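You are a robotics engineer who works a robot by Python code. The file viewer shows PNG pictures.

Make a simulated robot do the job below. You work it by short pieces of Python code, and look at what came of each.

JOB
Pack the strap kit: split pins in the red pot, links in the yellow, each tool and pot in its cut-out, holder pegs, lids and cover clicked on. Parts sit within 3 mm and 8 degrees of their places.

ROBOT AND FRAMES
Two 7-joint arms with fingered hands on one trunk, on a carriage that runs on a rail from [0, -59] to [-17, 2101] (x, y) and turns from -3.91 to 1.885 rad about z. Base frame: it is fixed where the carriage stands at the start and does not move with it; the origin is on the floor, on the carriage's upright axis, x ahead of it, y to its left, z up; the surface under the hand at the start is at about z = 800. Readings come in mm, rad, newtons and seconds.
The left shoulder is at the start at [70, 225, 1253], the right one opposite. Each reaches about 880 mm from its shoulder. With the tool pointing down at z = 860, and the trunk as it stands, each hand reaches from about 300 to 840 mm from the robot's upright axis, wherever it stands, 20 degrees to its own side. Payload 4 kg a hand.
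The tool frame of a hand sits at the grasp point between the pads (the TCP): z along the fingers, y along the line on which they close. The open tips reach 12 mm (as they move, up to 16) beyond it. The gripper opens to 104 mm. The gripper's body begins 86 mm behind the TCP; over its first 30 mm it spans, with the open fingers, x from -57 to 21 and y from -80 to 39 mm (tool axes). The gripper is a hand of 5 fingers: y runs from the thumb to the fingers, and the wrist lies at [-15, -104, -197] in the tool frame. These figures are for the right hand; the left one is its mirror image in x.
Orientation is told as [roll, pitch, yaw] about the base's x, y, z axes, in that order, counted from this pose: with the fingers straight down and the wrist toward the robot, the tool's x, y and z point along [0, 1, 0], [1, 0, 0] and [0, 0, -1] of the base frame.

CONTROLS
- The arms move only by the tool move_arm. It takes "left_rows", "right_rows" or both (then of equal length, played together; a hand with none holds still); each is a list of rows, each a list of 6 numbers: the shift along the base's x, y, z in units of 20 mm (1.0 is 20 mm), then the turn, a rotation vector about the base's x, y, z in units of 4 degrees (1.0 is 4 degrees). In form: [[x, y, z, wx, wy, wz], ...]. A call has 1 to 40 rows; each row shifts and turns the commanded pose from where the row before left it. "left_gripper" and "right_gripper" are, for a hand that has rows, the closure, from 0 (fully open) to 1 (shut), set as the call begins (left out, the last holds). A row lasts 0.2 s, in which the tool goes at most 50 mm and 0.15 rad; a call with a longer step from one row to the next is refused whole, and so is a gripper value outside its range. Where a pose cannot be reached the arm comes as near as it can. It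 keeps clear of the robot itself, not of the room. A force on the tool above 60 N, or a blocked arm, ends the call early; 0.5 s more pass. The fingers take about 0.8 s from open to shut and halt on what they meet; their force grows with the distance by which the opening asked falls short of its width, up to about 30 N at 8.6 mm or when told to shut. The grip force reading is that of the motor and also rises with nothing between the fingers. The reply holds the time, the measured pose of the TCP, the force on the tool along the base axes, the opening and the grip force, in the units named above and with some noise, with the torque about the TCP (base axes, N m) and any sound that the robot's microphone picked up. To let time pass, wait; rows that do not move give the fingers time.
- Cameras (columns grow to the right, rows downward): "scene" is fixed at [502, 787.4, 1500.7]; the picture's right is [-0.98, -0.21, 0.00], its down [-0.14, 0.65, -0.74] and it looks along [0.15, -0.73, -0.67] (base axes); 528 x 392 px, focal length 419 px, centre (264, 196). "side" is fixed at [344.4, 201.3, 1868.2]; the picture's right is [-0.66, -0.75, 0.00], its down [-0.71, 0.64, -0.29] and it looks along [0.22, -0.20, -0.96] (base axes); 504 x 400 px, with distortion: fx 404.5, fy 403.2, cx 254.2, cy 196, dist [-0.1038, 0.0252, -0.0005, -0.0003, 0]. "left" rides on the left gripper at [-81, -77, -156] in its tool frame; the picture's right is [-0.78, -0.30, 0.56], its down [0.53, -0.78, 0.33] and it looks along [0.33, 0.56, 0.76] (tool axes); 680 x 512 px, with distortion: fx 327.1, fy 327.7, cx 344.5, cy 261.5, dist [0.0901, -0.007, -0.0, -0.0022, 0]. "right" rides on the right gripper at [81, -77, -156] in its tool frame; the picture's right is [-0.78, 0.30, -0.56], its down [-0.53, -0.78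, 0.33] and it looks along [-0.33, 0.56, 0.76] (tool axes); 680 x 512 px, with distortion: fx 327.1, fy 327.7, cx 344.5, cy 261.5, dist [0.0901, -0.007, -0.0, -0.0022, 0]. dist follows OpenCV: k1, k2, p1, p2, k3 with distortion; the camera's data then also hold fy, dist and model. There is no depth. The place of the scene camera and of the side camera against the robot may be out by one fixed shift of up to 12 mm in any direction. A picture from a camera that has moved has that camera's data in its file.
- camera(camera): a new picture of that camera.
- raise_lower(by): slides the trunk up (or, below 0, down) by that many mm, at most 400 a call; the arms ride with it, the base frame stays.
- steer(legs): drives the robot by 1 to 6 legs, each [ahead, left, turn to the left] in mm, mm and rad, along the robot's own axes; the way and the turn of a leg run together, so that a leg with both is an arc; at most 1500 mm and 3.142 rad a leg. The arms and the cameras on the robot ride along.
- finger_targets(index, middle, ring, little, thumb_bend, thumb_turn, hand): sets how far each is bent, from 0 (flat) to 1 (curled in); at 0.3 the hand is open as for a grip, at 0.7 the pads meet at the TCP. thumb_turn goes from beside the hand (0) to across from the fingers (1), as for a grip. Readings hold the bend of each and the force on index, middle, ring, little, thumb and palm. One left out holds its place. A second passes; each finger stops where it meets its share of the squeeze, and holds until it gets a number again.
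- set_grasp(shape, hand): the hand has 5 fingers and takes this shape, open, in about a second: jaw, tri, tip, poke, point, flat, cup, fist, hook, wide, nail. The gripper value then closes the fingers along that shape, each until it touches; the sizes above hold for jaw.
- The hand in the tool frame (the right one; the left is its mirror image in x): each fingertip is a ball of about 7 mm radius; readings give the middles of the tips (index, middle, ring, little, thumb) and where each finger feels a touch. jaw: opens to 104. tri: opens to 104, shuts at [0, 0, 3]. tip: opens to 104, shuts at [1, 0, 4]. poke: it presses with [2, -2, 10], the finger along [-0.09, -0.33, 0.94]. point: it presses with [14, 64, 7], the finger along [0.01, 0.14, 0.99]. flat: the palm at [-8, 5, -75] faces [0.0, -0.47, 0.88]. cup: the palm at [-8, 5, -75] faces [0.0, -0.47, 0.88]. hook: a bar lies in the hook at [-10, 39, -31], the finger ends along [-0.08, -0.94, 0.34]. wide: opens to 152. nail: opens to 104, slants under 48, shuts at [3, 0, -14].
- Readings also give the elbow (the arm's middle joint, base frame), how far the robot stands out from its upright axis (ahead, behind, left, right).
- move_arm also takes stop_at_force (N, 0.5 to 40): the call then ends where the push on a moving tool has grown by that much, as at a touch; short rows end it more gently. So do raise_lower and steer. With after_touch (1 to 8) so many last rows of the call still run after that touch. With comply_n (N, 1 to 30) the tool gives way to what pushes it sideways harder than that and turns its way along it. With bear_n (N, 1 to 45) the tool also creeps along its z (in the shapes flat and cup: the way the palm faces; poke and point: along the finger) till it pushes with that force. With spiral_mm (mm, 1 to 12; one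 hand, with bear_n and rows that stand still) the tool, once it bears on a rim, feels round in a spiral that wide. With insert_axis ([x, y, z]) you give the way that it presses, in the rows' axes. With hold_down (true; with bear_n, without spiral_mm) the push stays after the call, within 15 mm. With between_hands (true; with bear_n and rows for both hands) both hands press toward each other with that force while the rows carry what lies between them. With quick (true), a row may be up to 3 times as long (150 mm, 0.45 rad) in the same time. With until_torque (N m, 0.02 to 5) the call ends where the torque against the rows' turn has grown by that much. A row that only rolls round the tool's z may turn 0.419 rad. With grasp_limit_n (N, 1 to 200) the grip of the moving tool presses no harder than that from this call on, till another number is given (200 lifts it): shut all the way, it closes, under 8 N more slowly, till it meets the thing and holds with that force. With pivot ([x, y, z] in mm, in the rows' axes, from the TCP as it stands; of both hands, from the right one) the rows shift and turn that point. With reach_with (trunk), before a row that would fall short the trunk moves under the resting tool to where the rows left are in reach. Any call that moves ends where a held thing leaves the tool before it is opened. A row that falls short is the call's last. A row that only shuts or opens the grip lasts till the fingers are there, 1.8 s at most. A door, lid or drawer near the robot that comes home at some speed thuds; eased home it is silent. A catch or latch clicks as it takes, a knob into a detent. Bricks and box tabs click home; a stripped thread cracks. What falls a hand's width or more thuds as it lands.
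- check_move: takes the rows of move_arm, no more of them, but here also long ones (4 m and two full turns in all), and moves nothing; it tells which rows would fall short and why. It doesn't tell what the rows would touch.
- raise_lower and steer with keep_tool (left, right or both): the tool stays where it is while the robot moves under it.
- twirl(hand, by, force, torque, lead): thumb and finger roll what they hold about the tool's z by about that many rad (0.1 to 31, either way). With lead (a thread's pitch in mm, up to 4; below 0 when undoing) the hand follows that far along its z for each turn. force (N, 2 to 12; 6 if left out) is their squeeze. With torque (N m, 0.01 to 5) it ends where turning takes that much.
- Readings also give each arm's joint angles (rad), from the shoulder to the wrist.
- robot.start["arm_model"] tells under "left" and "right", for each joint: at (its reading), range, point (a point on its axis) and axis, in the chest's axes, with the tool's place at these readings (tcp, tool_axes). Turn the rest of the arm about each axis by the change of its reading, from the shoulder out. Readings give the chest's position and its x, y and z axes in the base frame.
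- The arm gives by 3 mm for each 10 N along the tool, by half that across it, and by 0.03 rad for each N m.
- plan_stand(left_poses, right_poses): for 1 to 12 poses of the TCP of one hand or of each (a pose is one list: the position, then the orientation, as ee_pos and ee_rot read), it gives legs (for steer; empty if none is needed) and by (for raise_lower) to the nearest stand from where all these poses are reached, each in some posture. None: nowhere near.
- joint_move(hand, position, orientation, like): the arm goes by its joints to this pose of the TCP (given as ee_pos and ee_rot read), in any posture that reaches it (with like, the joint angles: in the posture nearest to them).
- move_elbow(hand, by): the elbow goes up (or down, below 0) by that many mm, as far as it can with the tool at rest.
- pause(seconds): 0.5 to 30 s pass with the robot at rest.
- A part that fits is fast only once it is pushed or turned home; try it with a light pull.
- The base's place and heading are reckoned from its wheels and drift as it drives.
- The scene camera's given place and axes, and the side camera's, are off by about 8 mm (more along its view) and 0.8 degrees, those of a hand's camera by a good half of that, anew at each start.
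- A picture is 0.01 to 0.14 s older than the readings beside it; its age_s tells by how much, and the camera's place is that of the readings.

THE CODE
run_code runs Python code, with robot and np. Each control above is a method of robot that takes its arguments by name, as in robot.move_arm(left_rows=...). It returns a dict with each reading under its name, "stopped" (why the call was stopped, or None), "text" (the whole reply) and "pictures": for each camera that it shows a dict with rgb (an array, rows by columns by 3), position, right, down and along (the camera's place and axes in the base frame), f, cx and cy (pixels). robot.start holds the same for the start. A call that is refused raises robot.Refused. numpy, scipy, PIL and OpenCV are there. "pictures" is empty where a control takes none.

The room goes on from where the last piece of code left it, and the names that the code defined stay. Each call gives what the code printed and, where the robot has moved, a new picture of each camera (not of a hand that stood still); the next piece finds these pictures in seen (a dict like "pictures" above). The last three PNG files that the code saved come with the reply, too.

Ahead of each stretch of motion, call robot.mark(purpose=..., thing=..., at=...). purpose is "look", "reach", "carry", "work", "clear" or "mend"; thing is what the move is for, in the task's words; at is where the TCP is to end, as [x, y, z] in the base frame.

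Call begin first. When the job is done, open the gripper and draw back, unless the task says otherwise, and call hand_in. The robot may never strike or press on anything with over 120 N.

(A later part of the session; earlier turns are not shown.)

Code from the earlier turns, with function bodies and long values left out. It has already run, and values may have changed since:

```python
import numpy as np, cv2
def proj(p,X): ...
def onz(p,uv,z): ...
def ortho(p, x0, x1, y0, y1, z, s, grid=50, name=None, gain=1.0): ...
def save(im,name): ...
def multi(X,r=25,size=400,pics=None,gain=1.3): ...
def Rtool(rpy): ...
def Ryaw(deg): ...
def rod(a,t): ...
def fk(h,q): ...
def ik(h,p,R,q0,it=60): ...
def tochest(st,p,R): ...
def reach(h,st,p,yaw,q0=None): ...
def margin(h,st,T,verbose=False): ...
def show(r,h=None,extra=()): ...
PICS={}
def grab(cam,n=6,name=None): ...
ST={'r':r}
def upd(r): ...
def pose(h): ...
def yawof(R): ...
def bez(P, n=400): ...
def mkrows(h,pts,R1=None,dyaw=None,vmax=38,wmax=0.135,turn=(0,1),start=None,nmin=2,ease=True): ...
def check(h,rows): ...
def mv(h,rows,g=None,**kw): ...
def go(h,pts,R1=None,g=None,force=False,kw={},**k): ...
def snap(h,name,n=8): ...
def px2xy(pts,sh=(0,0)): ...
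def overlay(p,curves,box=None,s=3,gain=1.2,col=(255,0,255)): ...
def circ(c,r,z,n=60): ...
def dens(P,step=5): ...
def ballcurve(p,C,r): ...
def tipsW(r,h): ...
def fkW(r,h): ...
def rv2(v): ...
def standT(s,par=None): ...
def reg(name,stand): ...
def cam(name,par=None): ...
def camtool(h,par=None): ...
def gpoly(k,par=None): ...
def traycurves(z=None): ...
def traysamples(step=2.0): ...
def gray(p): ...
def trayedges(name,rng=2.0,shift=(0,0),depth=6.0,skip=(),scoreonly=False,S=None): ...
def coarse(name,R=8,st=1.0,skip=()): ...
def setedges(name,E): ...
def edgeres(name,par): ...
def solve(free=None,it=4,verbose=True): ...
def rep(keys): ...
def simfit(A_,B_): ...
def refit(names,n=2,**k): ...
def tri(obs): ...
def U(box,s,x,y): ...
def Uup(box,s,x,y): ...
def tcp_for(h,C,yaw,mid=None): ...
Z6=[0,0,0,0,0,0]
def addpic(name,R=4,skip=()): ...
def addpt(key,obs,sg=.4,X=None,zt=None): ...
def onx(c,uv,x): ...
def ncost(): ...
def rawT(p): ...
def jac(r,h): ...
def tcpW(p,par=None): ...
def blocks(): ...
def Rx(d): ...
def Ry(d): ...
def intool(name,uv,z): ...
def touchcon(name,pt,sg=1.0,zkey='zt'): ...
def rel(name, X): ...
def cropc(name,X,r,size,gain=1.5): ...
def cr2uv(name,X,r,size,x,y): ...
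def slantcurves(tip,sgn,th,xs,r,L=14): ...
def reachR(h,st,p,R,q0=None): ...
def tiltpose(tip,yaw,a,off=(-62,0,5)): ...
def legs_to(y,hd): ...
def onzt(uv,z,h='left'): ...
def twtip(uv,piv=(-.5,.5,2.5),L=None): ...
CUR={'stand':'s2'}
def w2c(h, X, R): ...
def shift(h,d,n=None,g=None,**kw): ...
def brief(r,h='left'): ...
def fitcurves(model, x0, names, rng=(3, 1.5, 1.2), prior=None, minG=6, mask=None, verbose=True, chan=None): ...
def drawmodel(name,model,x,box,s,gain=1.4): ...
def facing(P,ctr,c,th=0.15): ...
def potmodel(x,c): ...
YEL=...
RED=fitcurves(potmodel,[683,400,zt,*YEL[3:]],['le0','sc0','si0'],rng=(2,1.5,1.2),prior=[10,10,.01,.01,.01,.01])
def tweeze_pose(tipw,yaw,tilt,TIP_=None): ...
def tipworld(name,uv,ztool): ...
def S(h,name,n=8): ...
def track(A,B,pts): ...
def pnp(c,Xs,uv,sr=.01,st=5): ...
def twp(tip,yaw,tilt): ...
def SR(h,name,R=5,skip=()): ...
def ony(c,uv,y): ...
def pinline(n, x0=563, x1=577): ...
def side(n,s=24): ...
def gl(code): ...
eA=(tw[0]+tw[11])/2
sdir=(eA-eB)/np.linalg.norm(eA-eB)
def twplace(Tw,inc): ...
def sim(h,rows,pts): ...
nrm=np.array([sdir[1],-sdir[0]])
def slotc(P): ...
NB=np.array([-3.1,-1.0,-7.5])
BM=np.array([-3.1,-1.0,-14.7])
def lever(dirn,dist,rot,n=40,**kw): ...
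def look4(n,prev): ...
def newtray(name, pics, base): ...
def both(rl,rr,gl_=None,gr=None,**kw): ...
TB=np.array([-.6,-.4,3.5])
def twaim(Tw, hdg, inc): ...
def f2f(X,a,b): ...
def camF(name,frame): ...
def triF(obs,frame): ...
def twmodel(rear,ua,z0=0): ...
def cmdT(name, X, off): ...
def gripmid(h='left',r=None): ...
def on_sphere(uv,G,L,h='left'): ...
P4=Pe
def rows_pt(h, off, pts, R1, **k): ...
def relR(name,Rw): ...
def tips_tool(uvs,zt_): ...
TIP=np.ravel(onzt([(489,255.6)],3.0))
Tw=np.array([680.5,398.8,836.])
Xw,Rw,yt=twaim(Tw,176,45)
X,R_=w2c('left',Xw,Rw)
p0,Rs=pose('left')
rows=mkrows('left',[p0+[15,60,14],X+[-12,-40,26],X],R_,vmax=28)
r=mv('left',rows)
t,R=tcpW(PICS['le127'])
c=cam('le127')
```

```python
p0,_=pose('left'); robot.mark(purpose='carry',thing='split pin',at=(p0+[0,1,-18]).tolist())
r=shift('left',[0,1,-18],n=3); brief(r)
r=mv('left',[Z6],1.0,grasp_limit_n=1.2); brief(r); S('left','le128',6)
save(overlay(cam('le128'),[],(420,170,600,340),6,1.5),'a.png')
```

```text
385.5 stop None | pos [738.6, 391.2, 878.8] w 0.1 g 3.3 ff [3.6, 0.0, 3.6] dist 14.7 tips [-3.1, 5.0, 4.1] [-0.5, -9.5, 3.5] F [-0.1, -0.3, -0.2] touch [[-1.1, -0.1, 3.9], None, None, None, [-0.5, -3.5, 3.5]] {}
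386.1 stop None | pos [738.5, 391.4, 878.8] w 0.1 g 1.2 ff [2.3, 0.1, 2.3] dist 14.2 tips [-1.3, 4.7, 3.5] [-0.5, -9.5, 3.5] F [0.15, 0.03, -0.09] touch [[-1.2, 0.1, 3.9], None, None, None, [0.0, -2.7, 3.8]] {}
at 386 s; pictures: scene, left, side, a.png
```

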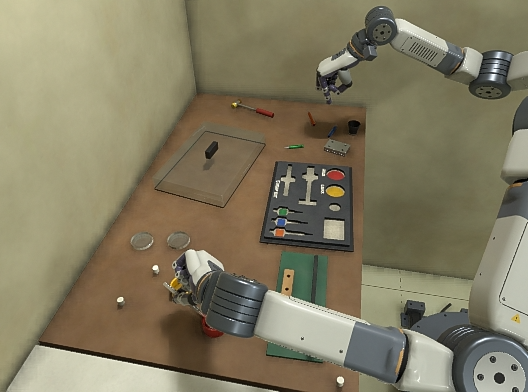

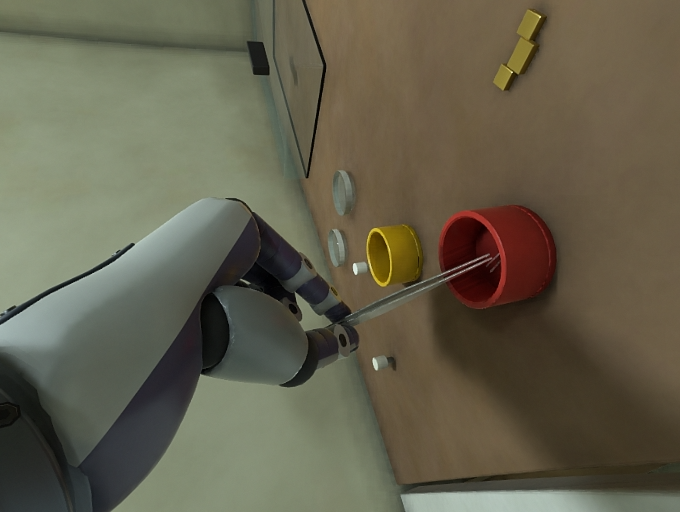

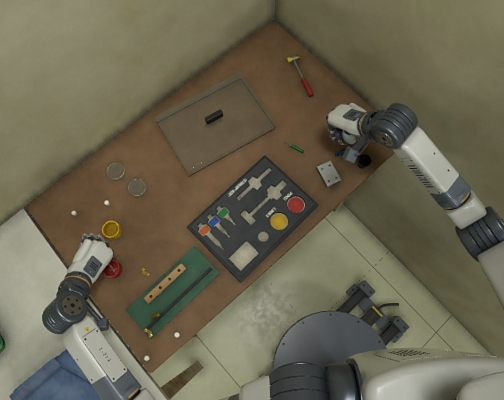

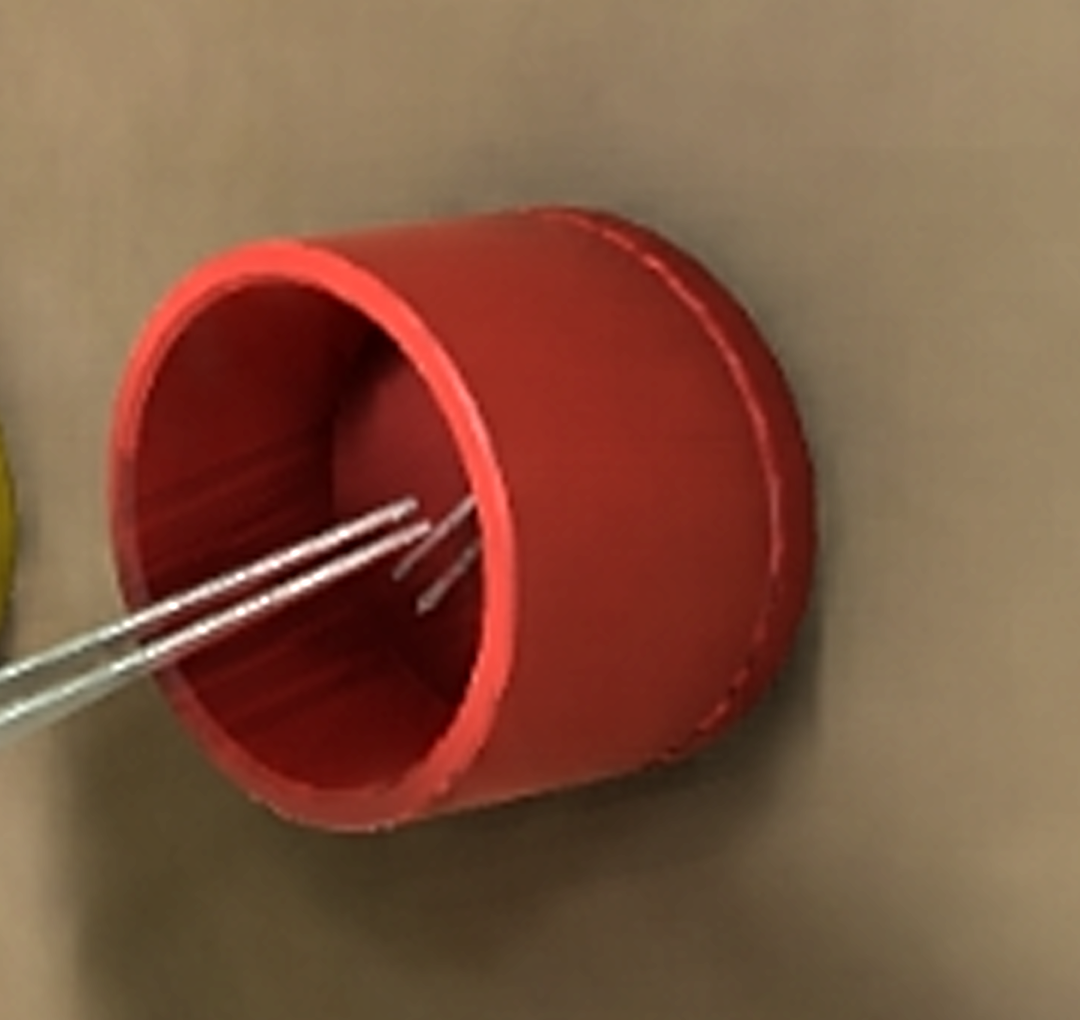

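```python
TIP=onzt([(489.2,253.8),(491.3,257.8)],3.0).mean(0); Gt=gripmid(); print(TIP,Gt,eA,sdir,nrm)
CUR['stand']='T2'
Th=np.r_[eA-sdir*4,826.]; Xw,Rw,yt=twplace(Th,11); X,R_=w2c('left',Xw,Rw); p0,Rs=pose('left'); T0=p0+Rs@TIP; T1=X+R_@TIP; print(X,yt)
rows=rows_pt('left',TIP,[T0+[8,0,90],T0+[-10,-120,60],T1+[0,40,50],T1],R_,vmax=34,wmax=.125,turn=(.12,.9)); print(len(rows),check('left',rows)[:200]); print(sim('left',rows,[TIP,TB]).round().reshape(-1,6).tolist())
print(max(np.linalg.norm(r_[:3])*20 for r_ in rows))
```

```text
[-88.74694571 -10.82474558   3.        ] [-0.9 -2.4  3.5] [616.20527786  22.85097619] [-0.03327952  0.99944608] [0.99944608 0.03327952]
[611.11029084 -62.86540873 843.3676697 ] [-172.51204503   11.37721383]
18 every row is in reach
left fingertips at the last pose, as now bent (base frame): [[606.0, -63.0, 839.0], [614.0, -59.0, 897.0], [620.0, -74.0, 907.0], [622.0, -83.0, 915.0], [620.0, -62.0, 840.0]]
[[679.0, 399.0, 828.0, 742.0, 392.0, 890.0], [682.0, 398.0, 856.0, 744.0, 392.0, 919.0], [683.0, 388.0, 883.0, 746.0, 376.0, 944.0], [681.0, 363.0, 892.0, 744.0, 342.0, 950.0], [677.0, 336.0, 888.0, 740.0, 307.0, 942.0], [672.0, 310.0, 882.0, 734.0, 272.0, 933.0], [667.0, 283.0, 877.0, 727.0, 238.0, 925.0], [661.0, 257.0, 875.0, 717.0, 204.0, 919.0], [655.0, 230.0, 873.0, 706.0, 170.0, 913.0], [647.0, 204.0, 873.0, 693.0, 137.0, 909.0], [640.0, 178.0, 873.0, 680.0, 105.0, 906.0], [633.0, 151.0, 873.0, 666.0, 74.0, 902.0], [625.0, 125.0, 873.0, 651.0, 44.0, 898.0], [618.0, 99.0, 872.0, 636.0, 14.0, 894.0], [612.0, 73.0, 866.0, 622.0, -14.0, 884.0], [609.0, 48.0, 851.0, 612.0, -39.0, 868.0], [608.0, 31.0, 832.0, 612.0, -56.0, 849.0], [608.0, 24.0, 823.0, 612.0, -63.0, 840.0]]
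36.2888386781344
at 386 s; pictures: scene, side
```

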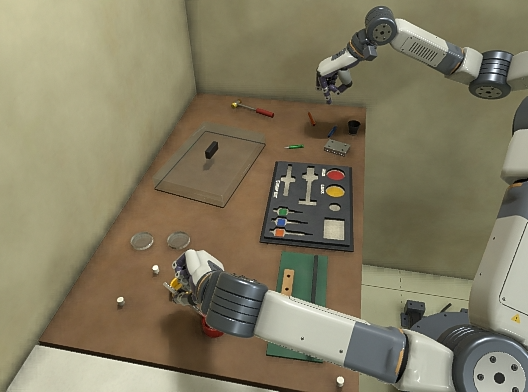

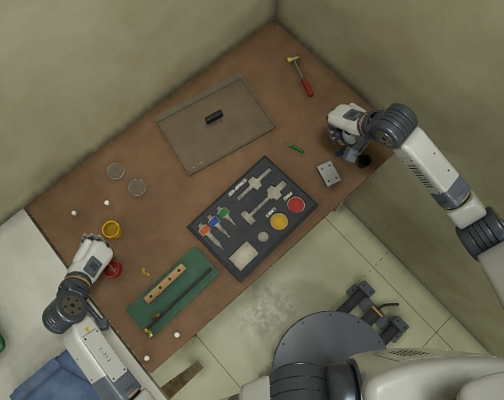

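```python
rows=rows_pt('left',TIP,[T0+[6,0,62],T0+[-10,-120,40],T1+[0,30,34],T1],R_,vmax=34,wmax=.125,turn=(.12,.9)); print(sim('left',rows,[TIP])[:,0].round().tolist())
assert check('left',rows).startswith('every')
robot.mark(purpose='carry',thing='tweezers',at=X.tolist())
r=mv('left',rows); brief(r); SR('left','le129',skip=('tw',))
t,R=tcpW(PICS['le129']); print(t+R@TIP,t+R@Gt); c=cam('le129')
grab('scene',6,'sc9'); reg('sc9','s2')
save(overlay(c,traycurves()+[[t+R@TIP]],(300,190,560,390),5,1.5),'a.png')
save(overlay(camF('sc9','T2'),[[t+R@TIP]],(260,150,320,210),14,1.3),'b.png')
```

```text
[[680.0, 399.0, 828.0], [682.0, 392.0, 857.0], [680.0, 367.0, 867.0], [676.0, 340.0, 864.0], [673.0, 314.0, 860.0], [668.0, 288.0, 857.0], [663.0, 261.0, 855.0], [656.0, 235.0, 854.0], [650.0, 209.0, 854.0], [643.0, 183.0, 855.0], [636.0, 158.0, 855.0], [629.0, 132.0, 856.0], [622.0, 106.0, 856.0], [616.0, 80.0, 855.0], [610.0, 53.0, 848.0], [608.0, 32.0, 832.0], [608.0, 24.0, 823.0]]
390.2 stop None | pos [611.3, -62.0, 842.7] w 0.1 g 1.2 ff [1.7, 0.1, 1.6] dist 14.8 tips [-1.3, 4.7, 3.5] [0.8, -10.0, 3.5] F [1.0, 0.5, 0.6] touch [[-0.1, -0.6, 4.3], None, None, None, [-1.3, -2.6, 2.4]] {}
le129 coarse [69.3 -1.5  0. ] 391
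le129 coarse [70.9  0.   0. ] 390
le129 [ 1.5384e+00 -1.6380e-01  7.9600e-02 -7.0000e-04  2.7000e-03 -4.2000e-03]
[618.52392014  19.01609371 826.0954676 ] [621.39341298 -67.57219146 842.90460475]
at 390 s; pictures: scene, left, side, a.png, b.png
```

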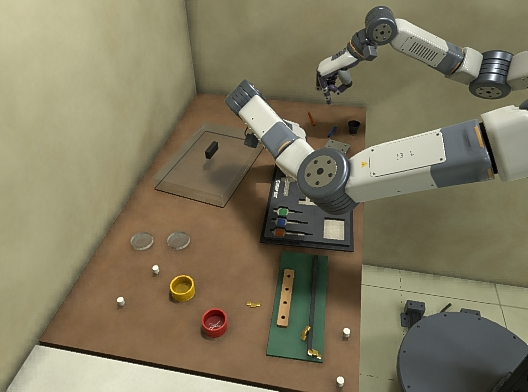

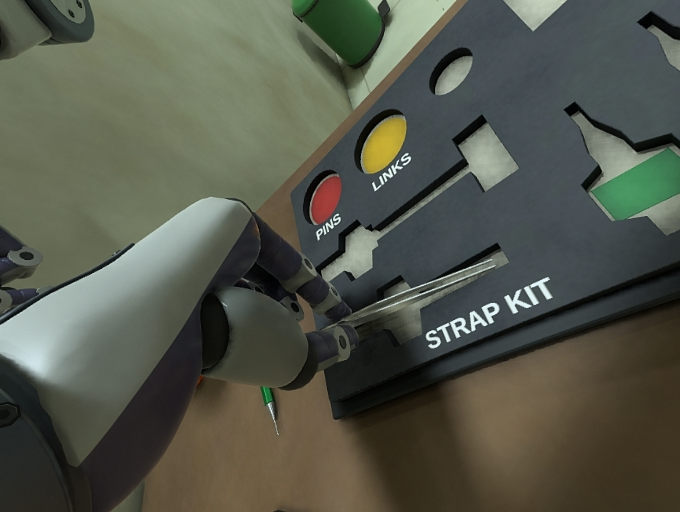

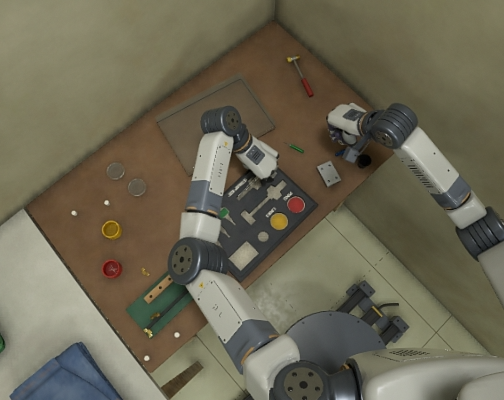

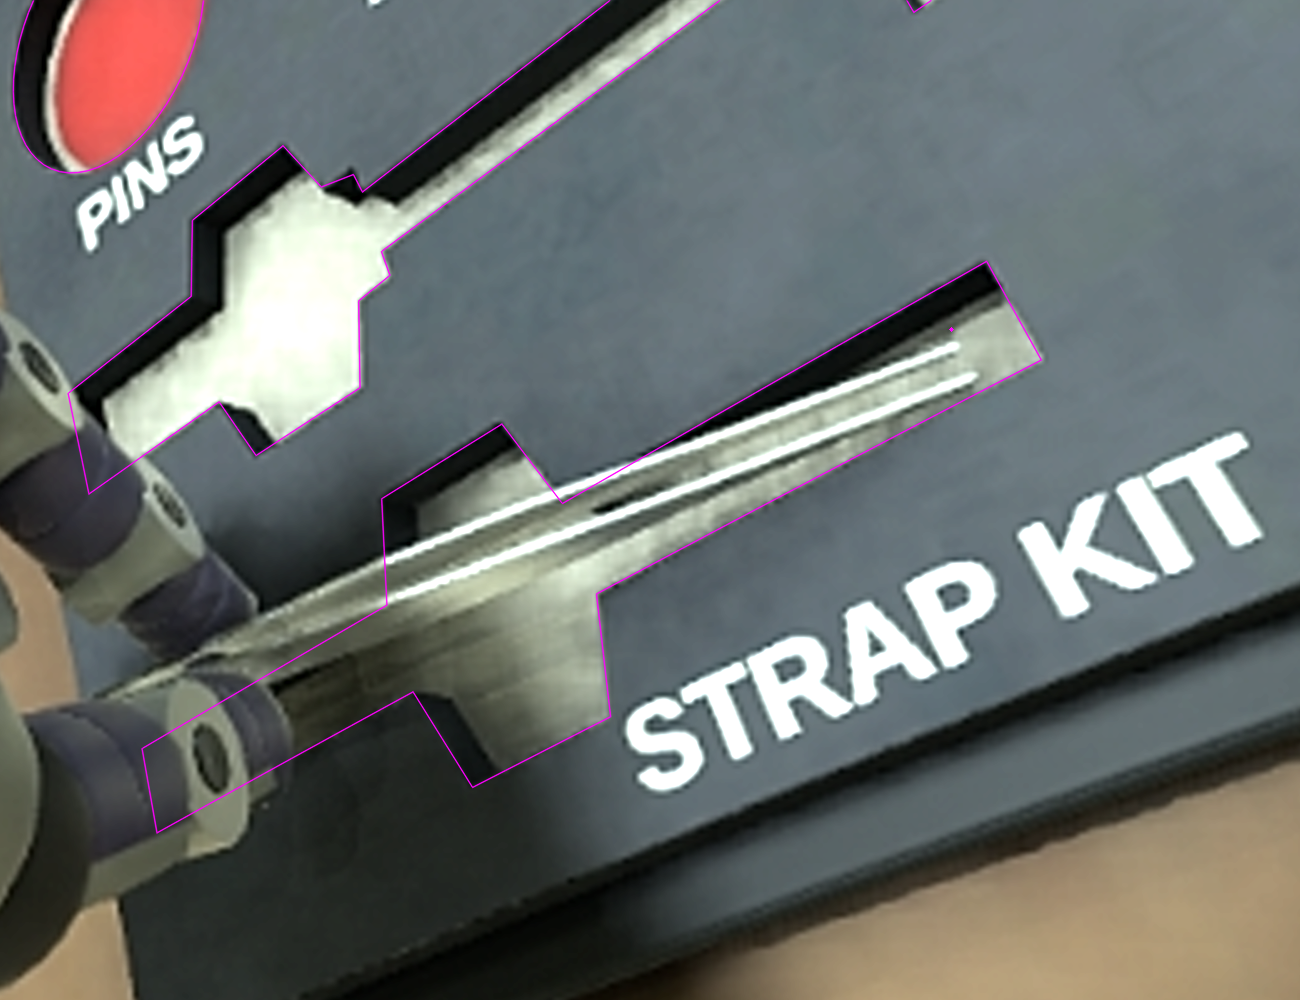

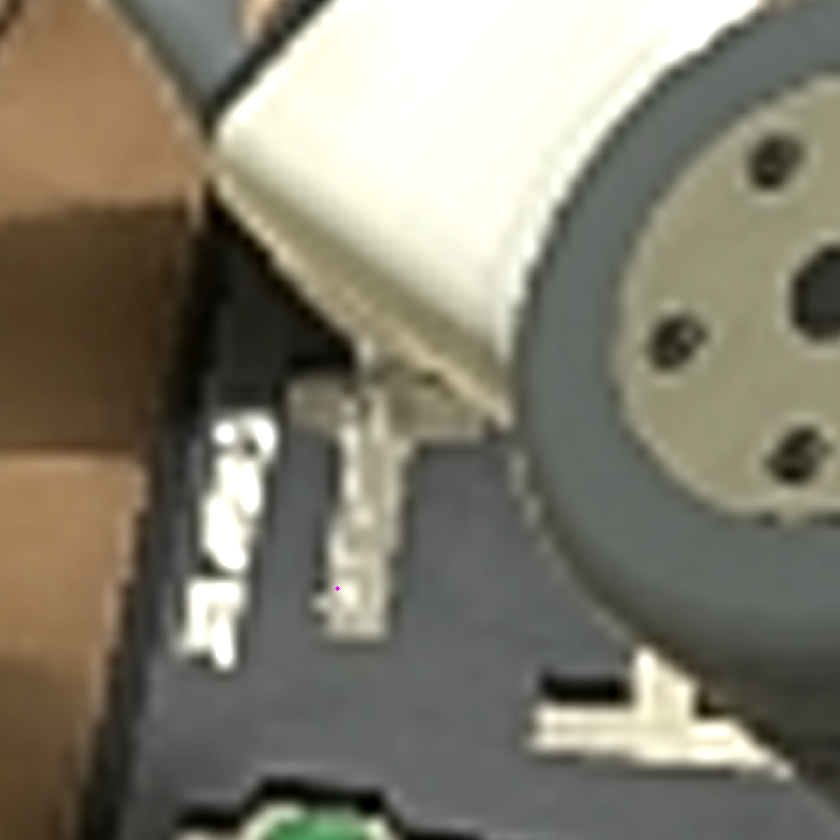

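```python
t,R=tcpW(PICS['le129'])
for z in (3,6,9):
    Xt=onzt([(492,259),(495.4,265.2)],z); print(z,Xt.mean(0).round(1),(t+Xt@R.T).round(1).tolist())
Gt=gripmid(); Gn=t+R@Gt
Gtar=np.r_[eA-sdir*88.4,827.3]; print(Gn,Gtar)
Rz,_=standT('T2'); d=(Gtar-Gn)@Rz; p0,Rs=pose('left'); R1=rod(np.array([0,0,1.]),np.radians(.8))@Rs
robot.mark(purpose='carry',thing='tweezers',at=(p0+d).tolist())
rows=mkrows('left',[p0+d*[1,1,.2],p0+d],R1,vmax=6,turn=(0,.4)); print(len(rows))
r=mv('left',rows,stop_at_force=3); brief(r); SR('left','le130',skip=('tw',))
t,R=tcpW(PICS['le130']); print(t+R@Gt); c=cam('le130')
save(overlay(c,traycurves(),(300,190,560,390),5,1.5),'a.png')
```

```text
3 [-88.4 -14.4   3. ] [[620.4, 19.1, 826.1], [623.8, 19.2, 826.2]]
6 [-88.4 -13.1   6. ] [[619.2, 18.4, 823.2], [622.7, 18.5, 823.2]]
9 [-88.5 -11.9   9. ] [[617.9, 17.7, 820.2], [621.6, 17.8, 820.3]]
[621.72427552 -68.17175234 843.03131989] [619.14718749 -65.50005757 827.3       ]
5
392.3 stop stopped in row 5 (left hand): the force on the tool changed by as much as was asked; the commanded pose now lies on the row's line, as far along as the tool got | pos [608.0, -60.2, 829.2] w 0.1 g 1.1 ff [1.4, 0.1, 2.2] dist 14.5 tips [-1.3, 5.5, 4.0] [0.0, -8.9, 4.4] F [-0.4, 0.7, 0.9] touch [[-0.6, 1.3, 4.5], None, None, None, [-2.1, -6.8, 7.3]] {}
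le130 coarse [67.6 -1.  -1. ] 373
le130 coarse [68.4  0.   0. ] 375
le130 [ 1.0085e+00  1.1093e+00 -2.3490e-01 -5.0000e-04  3.4000e-03 -3.6000e-03]
[618.42848528 -64.07324643 828.87702041]
at 392 s; pictures: scene, left, side, a.png
```

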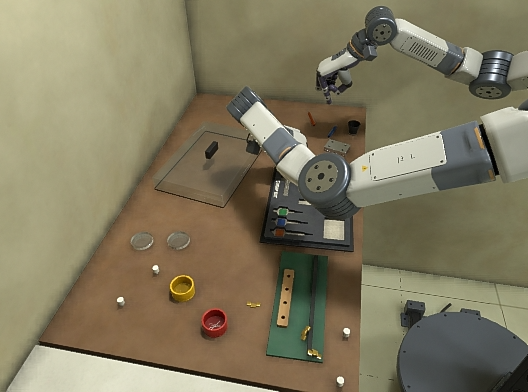

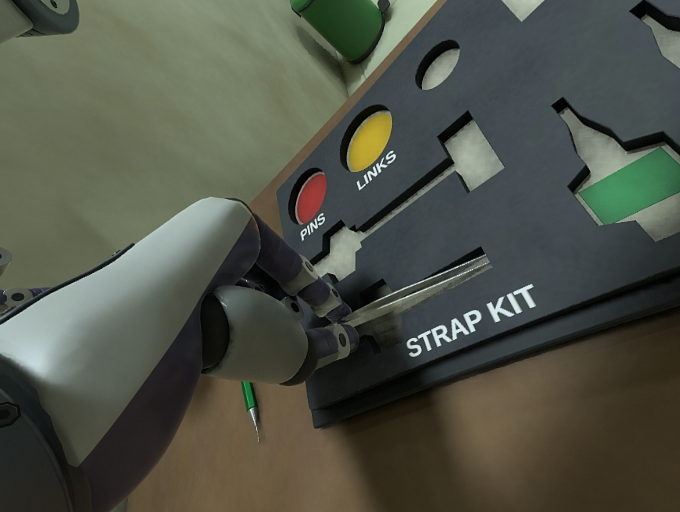

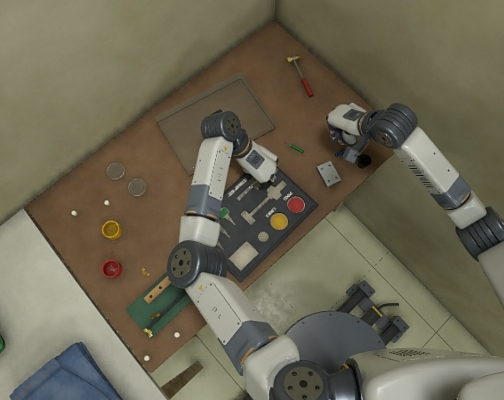

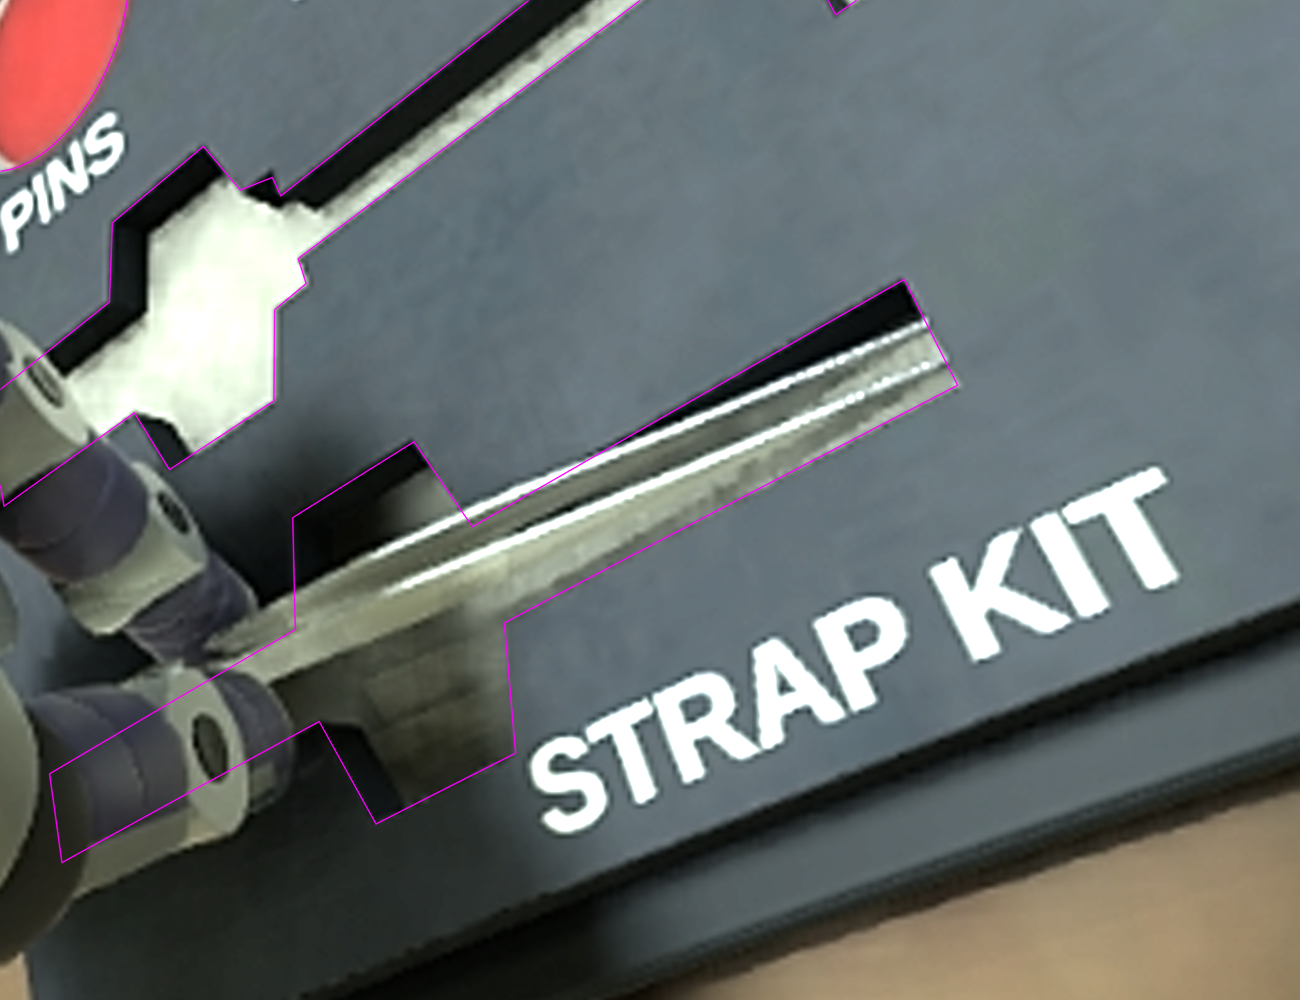

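```python
p0,_=pose('left'); robot.mark(purpose='clear',thing='tweezers',at=(p0+[0,0,30]).tolist())
r=mv('left',[Z6],0.915); brief(r); S('left','le131',4)
save(overlay(cam('le131'),[],(270,190,560,400),4.5,1.6),'a.png')
```

```text
394.5 stop None | pos [608.3, -59.9, 828.8] w 9.2 g 0.0 ff [0.0, 0.1, 2.4] dist 23.5 tips [-0.4, 11.3, 4.7] [0.6, -12.1, 2.5] F [0.07, 0.01, 1.17] touch [None, None, None, None, [-3.1, -16.5, 11.9]] {}
at 394 s; pictures: scene, left, side, a.png
```

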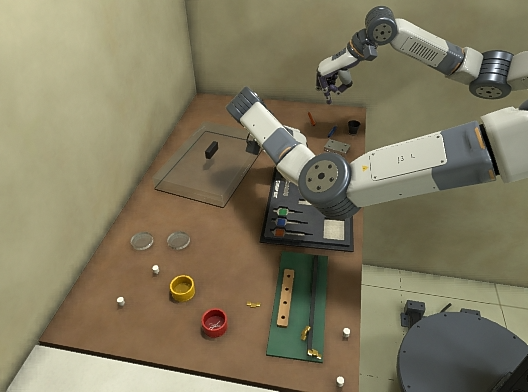

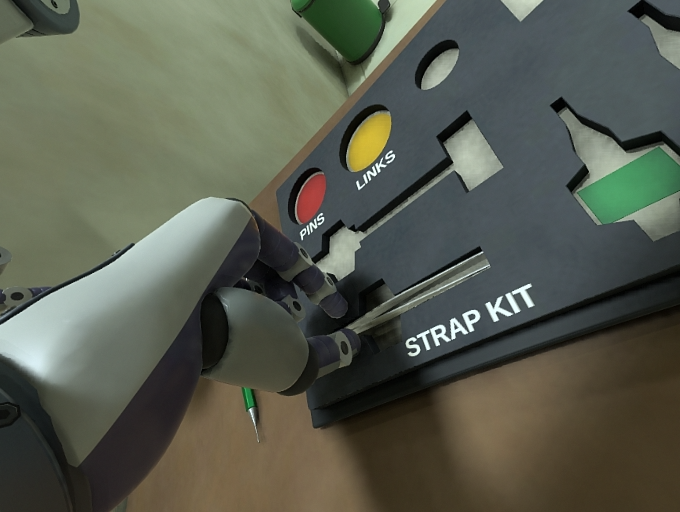

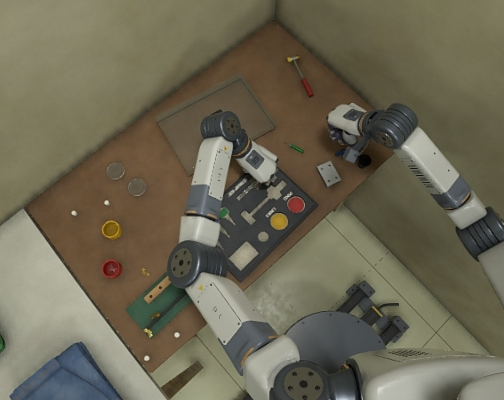

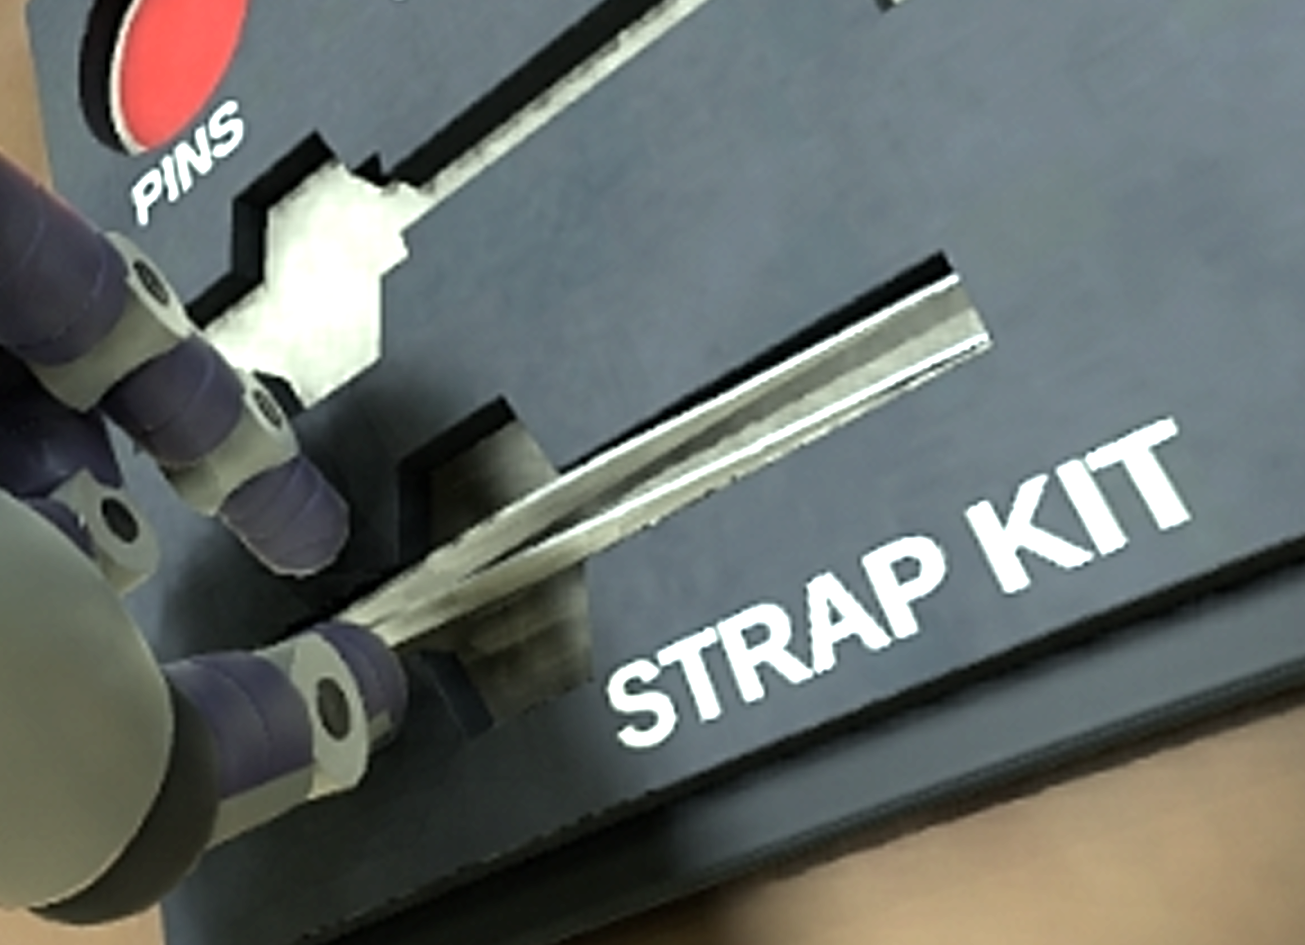

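```python
def best_views(X,k=6,frame='s2',hands=('left','right')):
    L=[]
    for n,p in PICS.items():
        if 'stand' not in p or p.get('cam') not in hands: continue
        try: c=camF(n,frame)
        except Exception as e: continue
        v=np.asarray(X)-c['position']
        if v@c['along']<=0.55*np.linalg.norm(v): continue
        u=np.ravel(proj(c,X)); H,W=p['rgb'].shape[:2]
        if not(15<u[0]<W-15 and 15<u[1]<H-15): continue
        if p['cam']=='left' and u[0]<370 and u[1]>190: continue
        if p['cam']=='right' and u[0]>320 and u[1]>190: continue
        L.append((round(float(np.linalg.norm(v))),n,u.round().tolist(),c['position'].round().tolist()))
    return sorted(L)[:k]
for X in ([623,343,805],[518,393,806],[500,432,808]): print(X); [print('  ',b) for b in best_views(X,8)]
grab('scene',10,'sc10'); reg('sc10','s2'); grab('side',10,'si10'); reg('si10','s2')
save(np.hstack([cropc('sc10',[520,400,806],30,800),cropc('si10',[520,400,806],30,800)]),'a.png')
```

```text
[623, 343, 805]
   (156, 'le49', [574.0, 55.0], [543.0, 408.0, 922.0])
   (174, 'le48', [637.0, 43.0], [546.0, 409.0, 946.0])
   (179, 'le128', [519.0, 62.0], [565.0, 461.0, 927.0])
   (188, 'le65', [490.0, 91.0], [556.0, 468.0, 928.0])
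   (191, 'le127', [552.0, 66.0], [564.0, 460.0, 944.0])
   (202, 'le64', [528.0, 87.0], [557.0, 469.0, 949.0])
   (213, 'le38', [582.0, 180.0], [690.0, 429.0, 988.0])
   (213, 'le39', [582.0, 179.0], [689.0, 429.0, 989.0])
[518, 393, 806]
[500, 432, 808]
at 394 s; pictures: a.png
```

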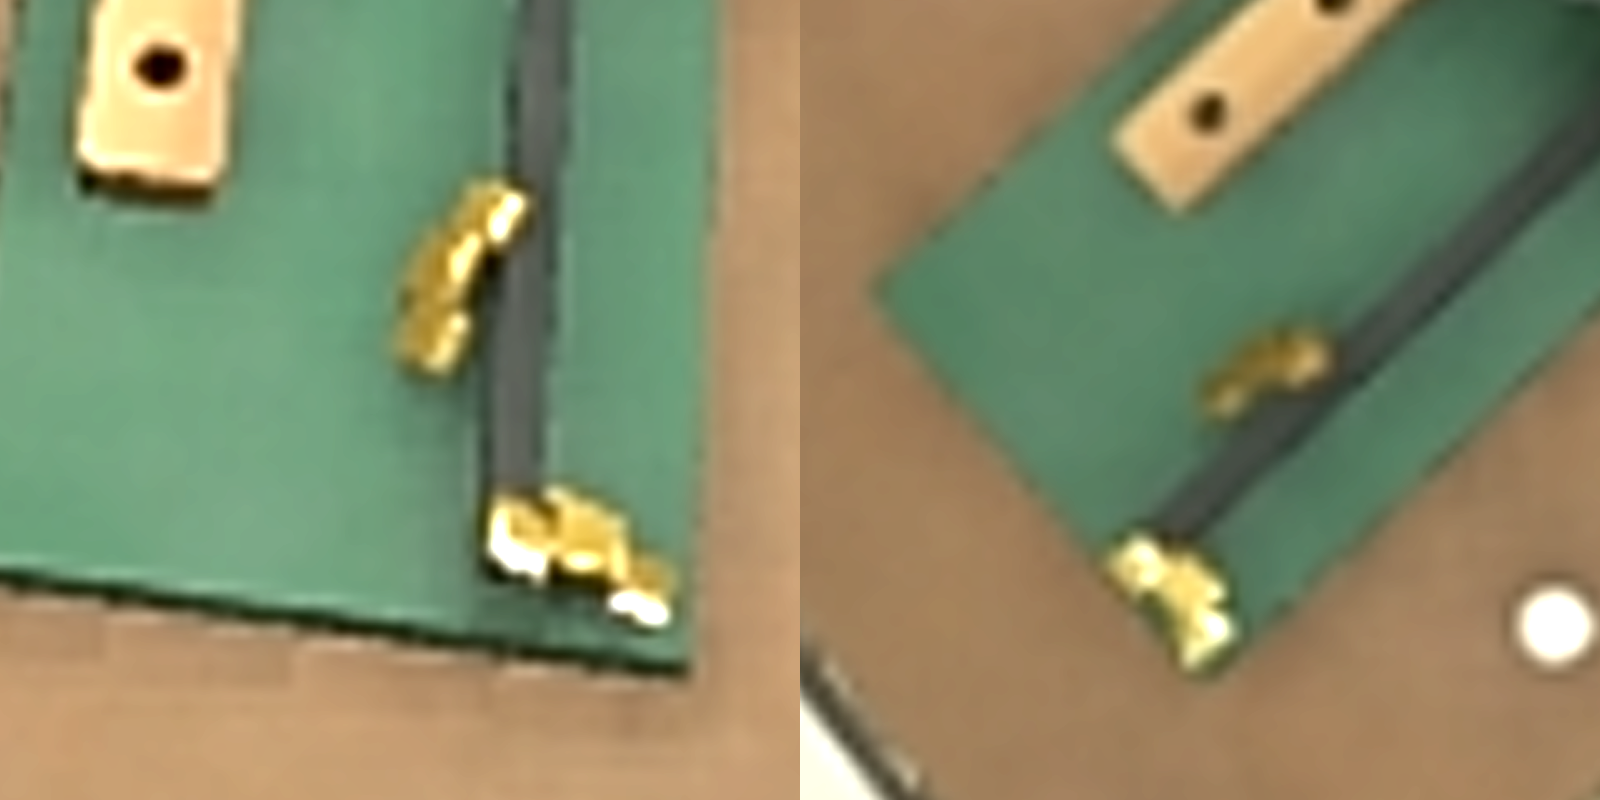

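```python
ims=[ortho(camF(n,'s2'),598,648,323,363,806.5,12,grid=10,gain=1.3) for n in ['le49','le128','le127','le38']]
save(np.hstack(ims),'a.png')
save(np.hstack([overlay(cam('le128'),[],(480,0,560,100),9,1.4),overlay(cam('le49'),[],(534,5,614,105),9,1.4)]),'b.png')
```

```text
at 394 s; pictures: a.png, b.png
```

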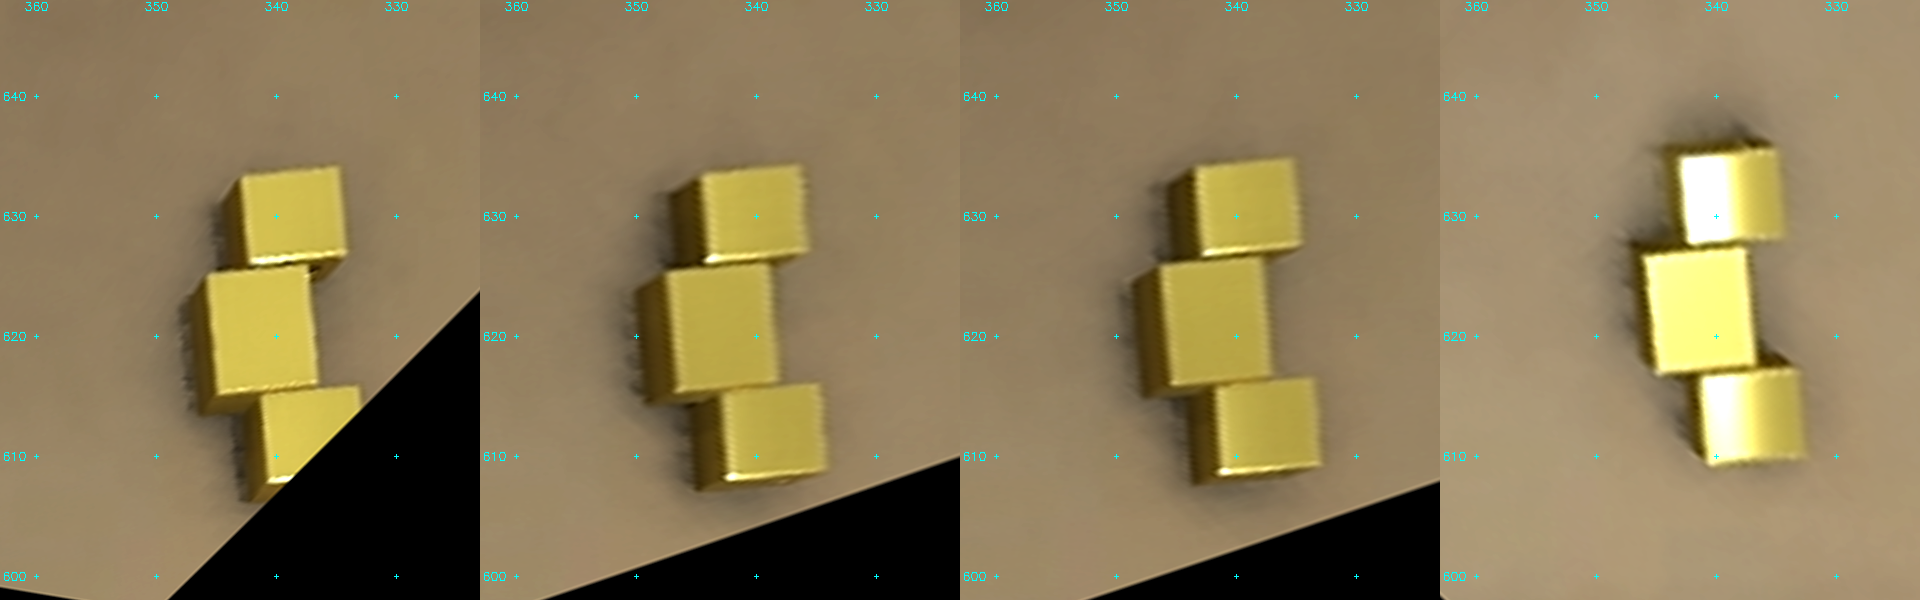

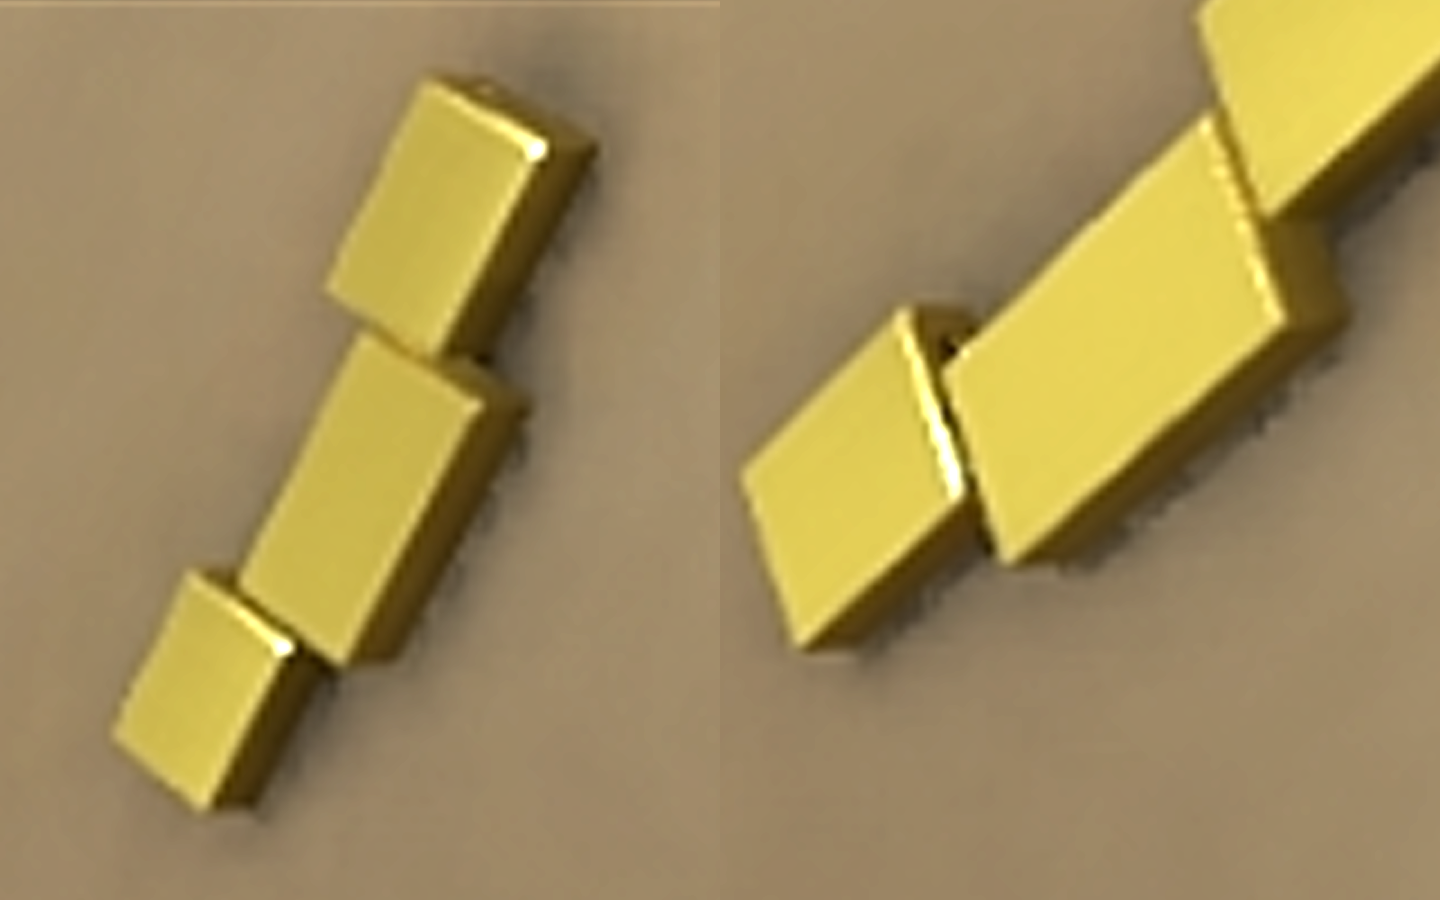

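```python
print(BM,NB); CUR['stand']='s2'
r=ST['r']; print(r['chest position'],r['robot x, y, heading'])
st=(r['chest position'][1],-0.715,r['chest position'][2])
for nm,p,yaws in [('L1',[621,341,795],[-85]),('L2',[518,393,800],[-20,0,-40]),('L3',[500,432,802],[-110,-90]),('YP',[766,337,820],[-85,-50,-20])]:
    for y in yaws:
        try: print(nm,y,reachR('left',st,np.array(p,float),Ryaw(y),r['left_joint angles'])[:3])
        except Exception as e: print(e)
```

```text
[ -3.1  -1.  -14.7] [-3.1 -1.  -7.5]
[-1.6, 108.8, 1191.3] [0.1, 110.4, -0.715]
L1 -85 (np.float64(0.7887242519962845), np.int64(2), [431.0, 477.0, 1244.0])
L2 -20 (np.float64(0.4151432802800854), np.int64(4), [276.0, 558.0, 1256.0])
L2 0 (np.float64(0.3214487477022665), np.int64(4), [371.0, 506.0, 1300.0])
L2 -40 (np.float64(0.44532993090672557), np.int64(2), [284.0, 555.0, 1260.0])
L3 -110 (np.float64(0.6615918477313849), np.int64(2), [404.0, 489.0, 1283.0])
L3 -90 (np.float64(0.6214298837627905), np.int64(2), [384.0, 502.0, 1290.0])
YP -85 (np.float64(0.2490398003026894), np.int64(4), [458.0, 425.0, 1082.0])
YP -50 (np.float64(0.7143865817340611), np.int64(4), [426.0, 485.0, 1153.0])
YP -20 (np.float64(0.026002667567905924), np.int64(7), [360.0, 435.0, 969.0])
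at 394 s; pictures: none, as the robot has not moved
```

```python
CUR['stand']='s2'
L1=np.array([621.5,341.3,802.5]); RL=Ryaw(-85.5)
Xh,R_=w2c('left',L1+[0,0,62]-RL@NB,RL); p0,Rs=pose('left')
rows=mkrows('left',[p0+[0,0,60],p0+[0,150,70],Xh+[0,-60,30],Xh],R_,vmax=42,turn=(.08,.92)); print(len(rows),check('left',rows)[:30],sim('left',rows,[TB])[:,0].round().tolist())
robot.mark(purpose='reach',thing='link',at=w2c('left',L1-RL@NB,RL)[0].tolist())
r=mv('left',rows); r=upd(robot.set_grasp(shape='nail',hand='left')); brief(r); S('left','le132',6)
c=cam('le132'); print(proj(c,[518,393,806]),proj(c,[500,432,808]))
save(ortho(c,480,660,290,450,806.5,6,grid=10,gain=1.3),'a.png')
grab('side',10,'si11'); reg('si11','s2'); grab('scene',10,'sc11'); reg('sc11','s2')
save(np.hstack([overlay(camF('si11','T2'),[],(225,155,295,225),12,1.2),overlay(camF('sc11','T2'),[],(255,145,325,215),12,1.2)]),'b.png')
```

```text
15 every row is in reach
left fin [[609.0, -60.0, 843.0], [609.0, -50.0, 873.0], [609.0, -21.0, 886.0], [609.0, 11.0, 890.0], [609.0, 43.0, 892.0], [609.0, 76.0, 893.0], [610.0, 108.0, 893.0], [611.0, 140.0, 891.0], [613.0, 173.0, 889.0], [615.0, 205.0, 886.0], [617.0, 237.0, 883.0], [619.0, 269.0, 878.0], [620.0, 300.0, 869.0], [620.0, 327.0, 857.0], [620.0, 339.0, 850.0]]
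398.8 stop None | pos [622.0, 337.6, 854.6] w 92.9 g 0.1 ff [0.1, 0.0, 0.1] dist 117.6 tips [0.1, 59.2, 2.0] [0.6, -58.4, 1.9] F [0.3, 0.3, 0.8] touch None {}
[605.46009064 357.79124071] [741.0696762 449.0075981]
at 399 s; pictures: scene, left, side, a.png, b.png
```

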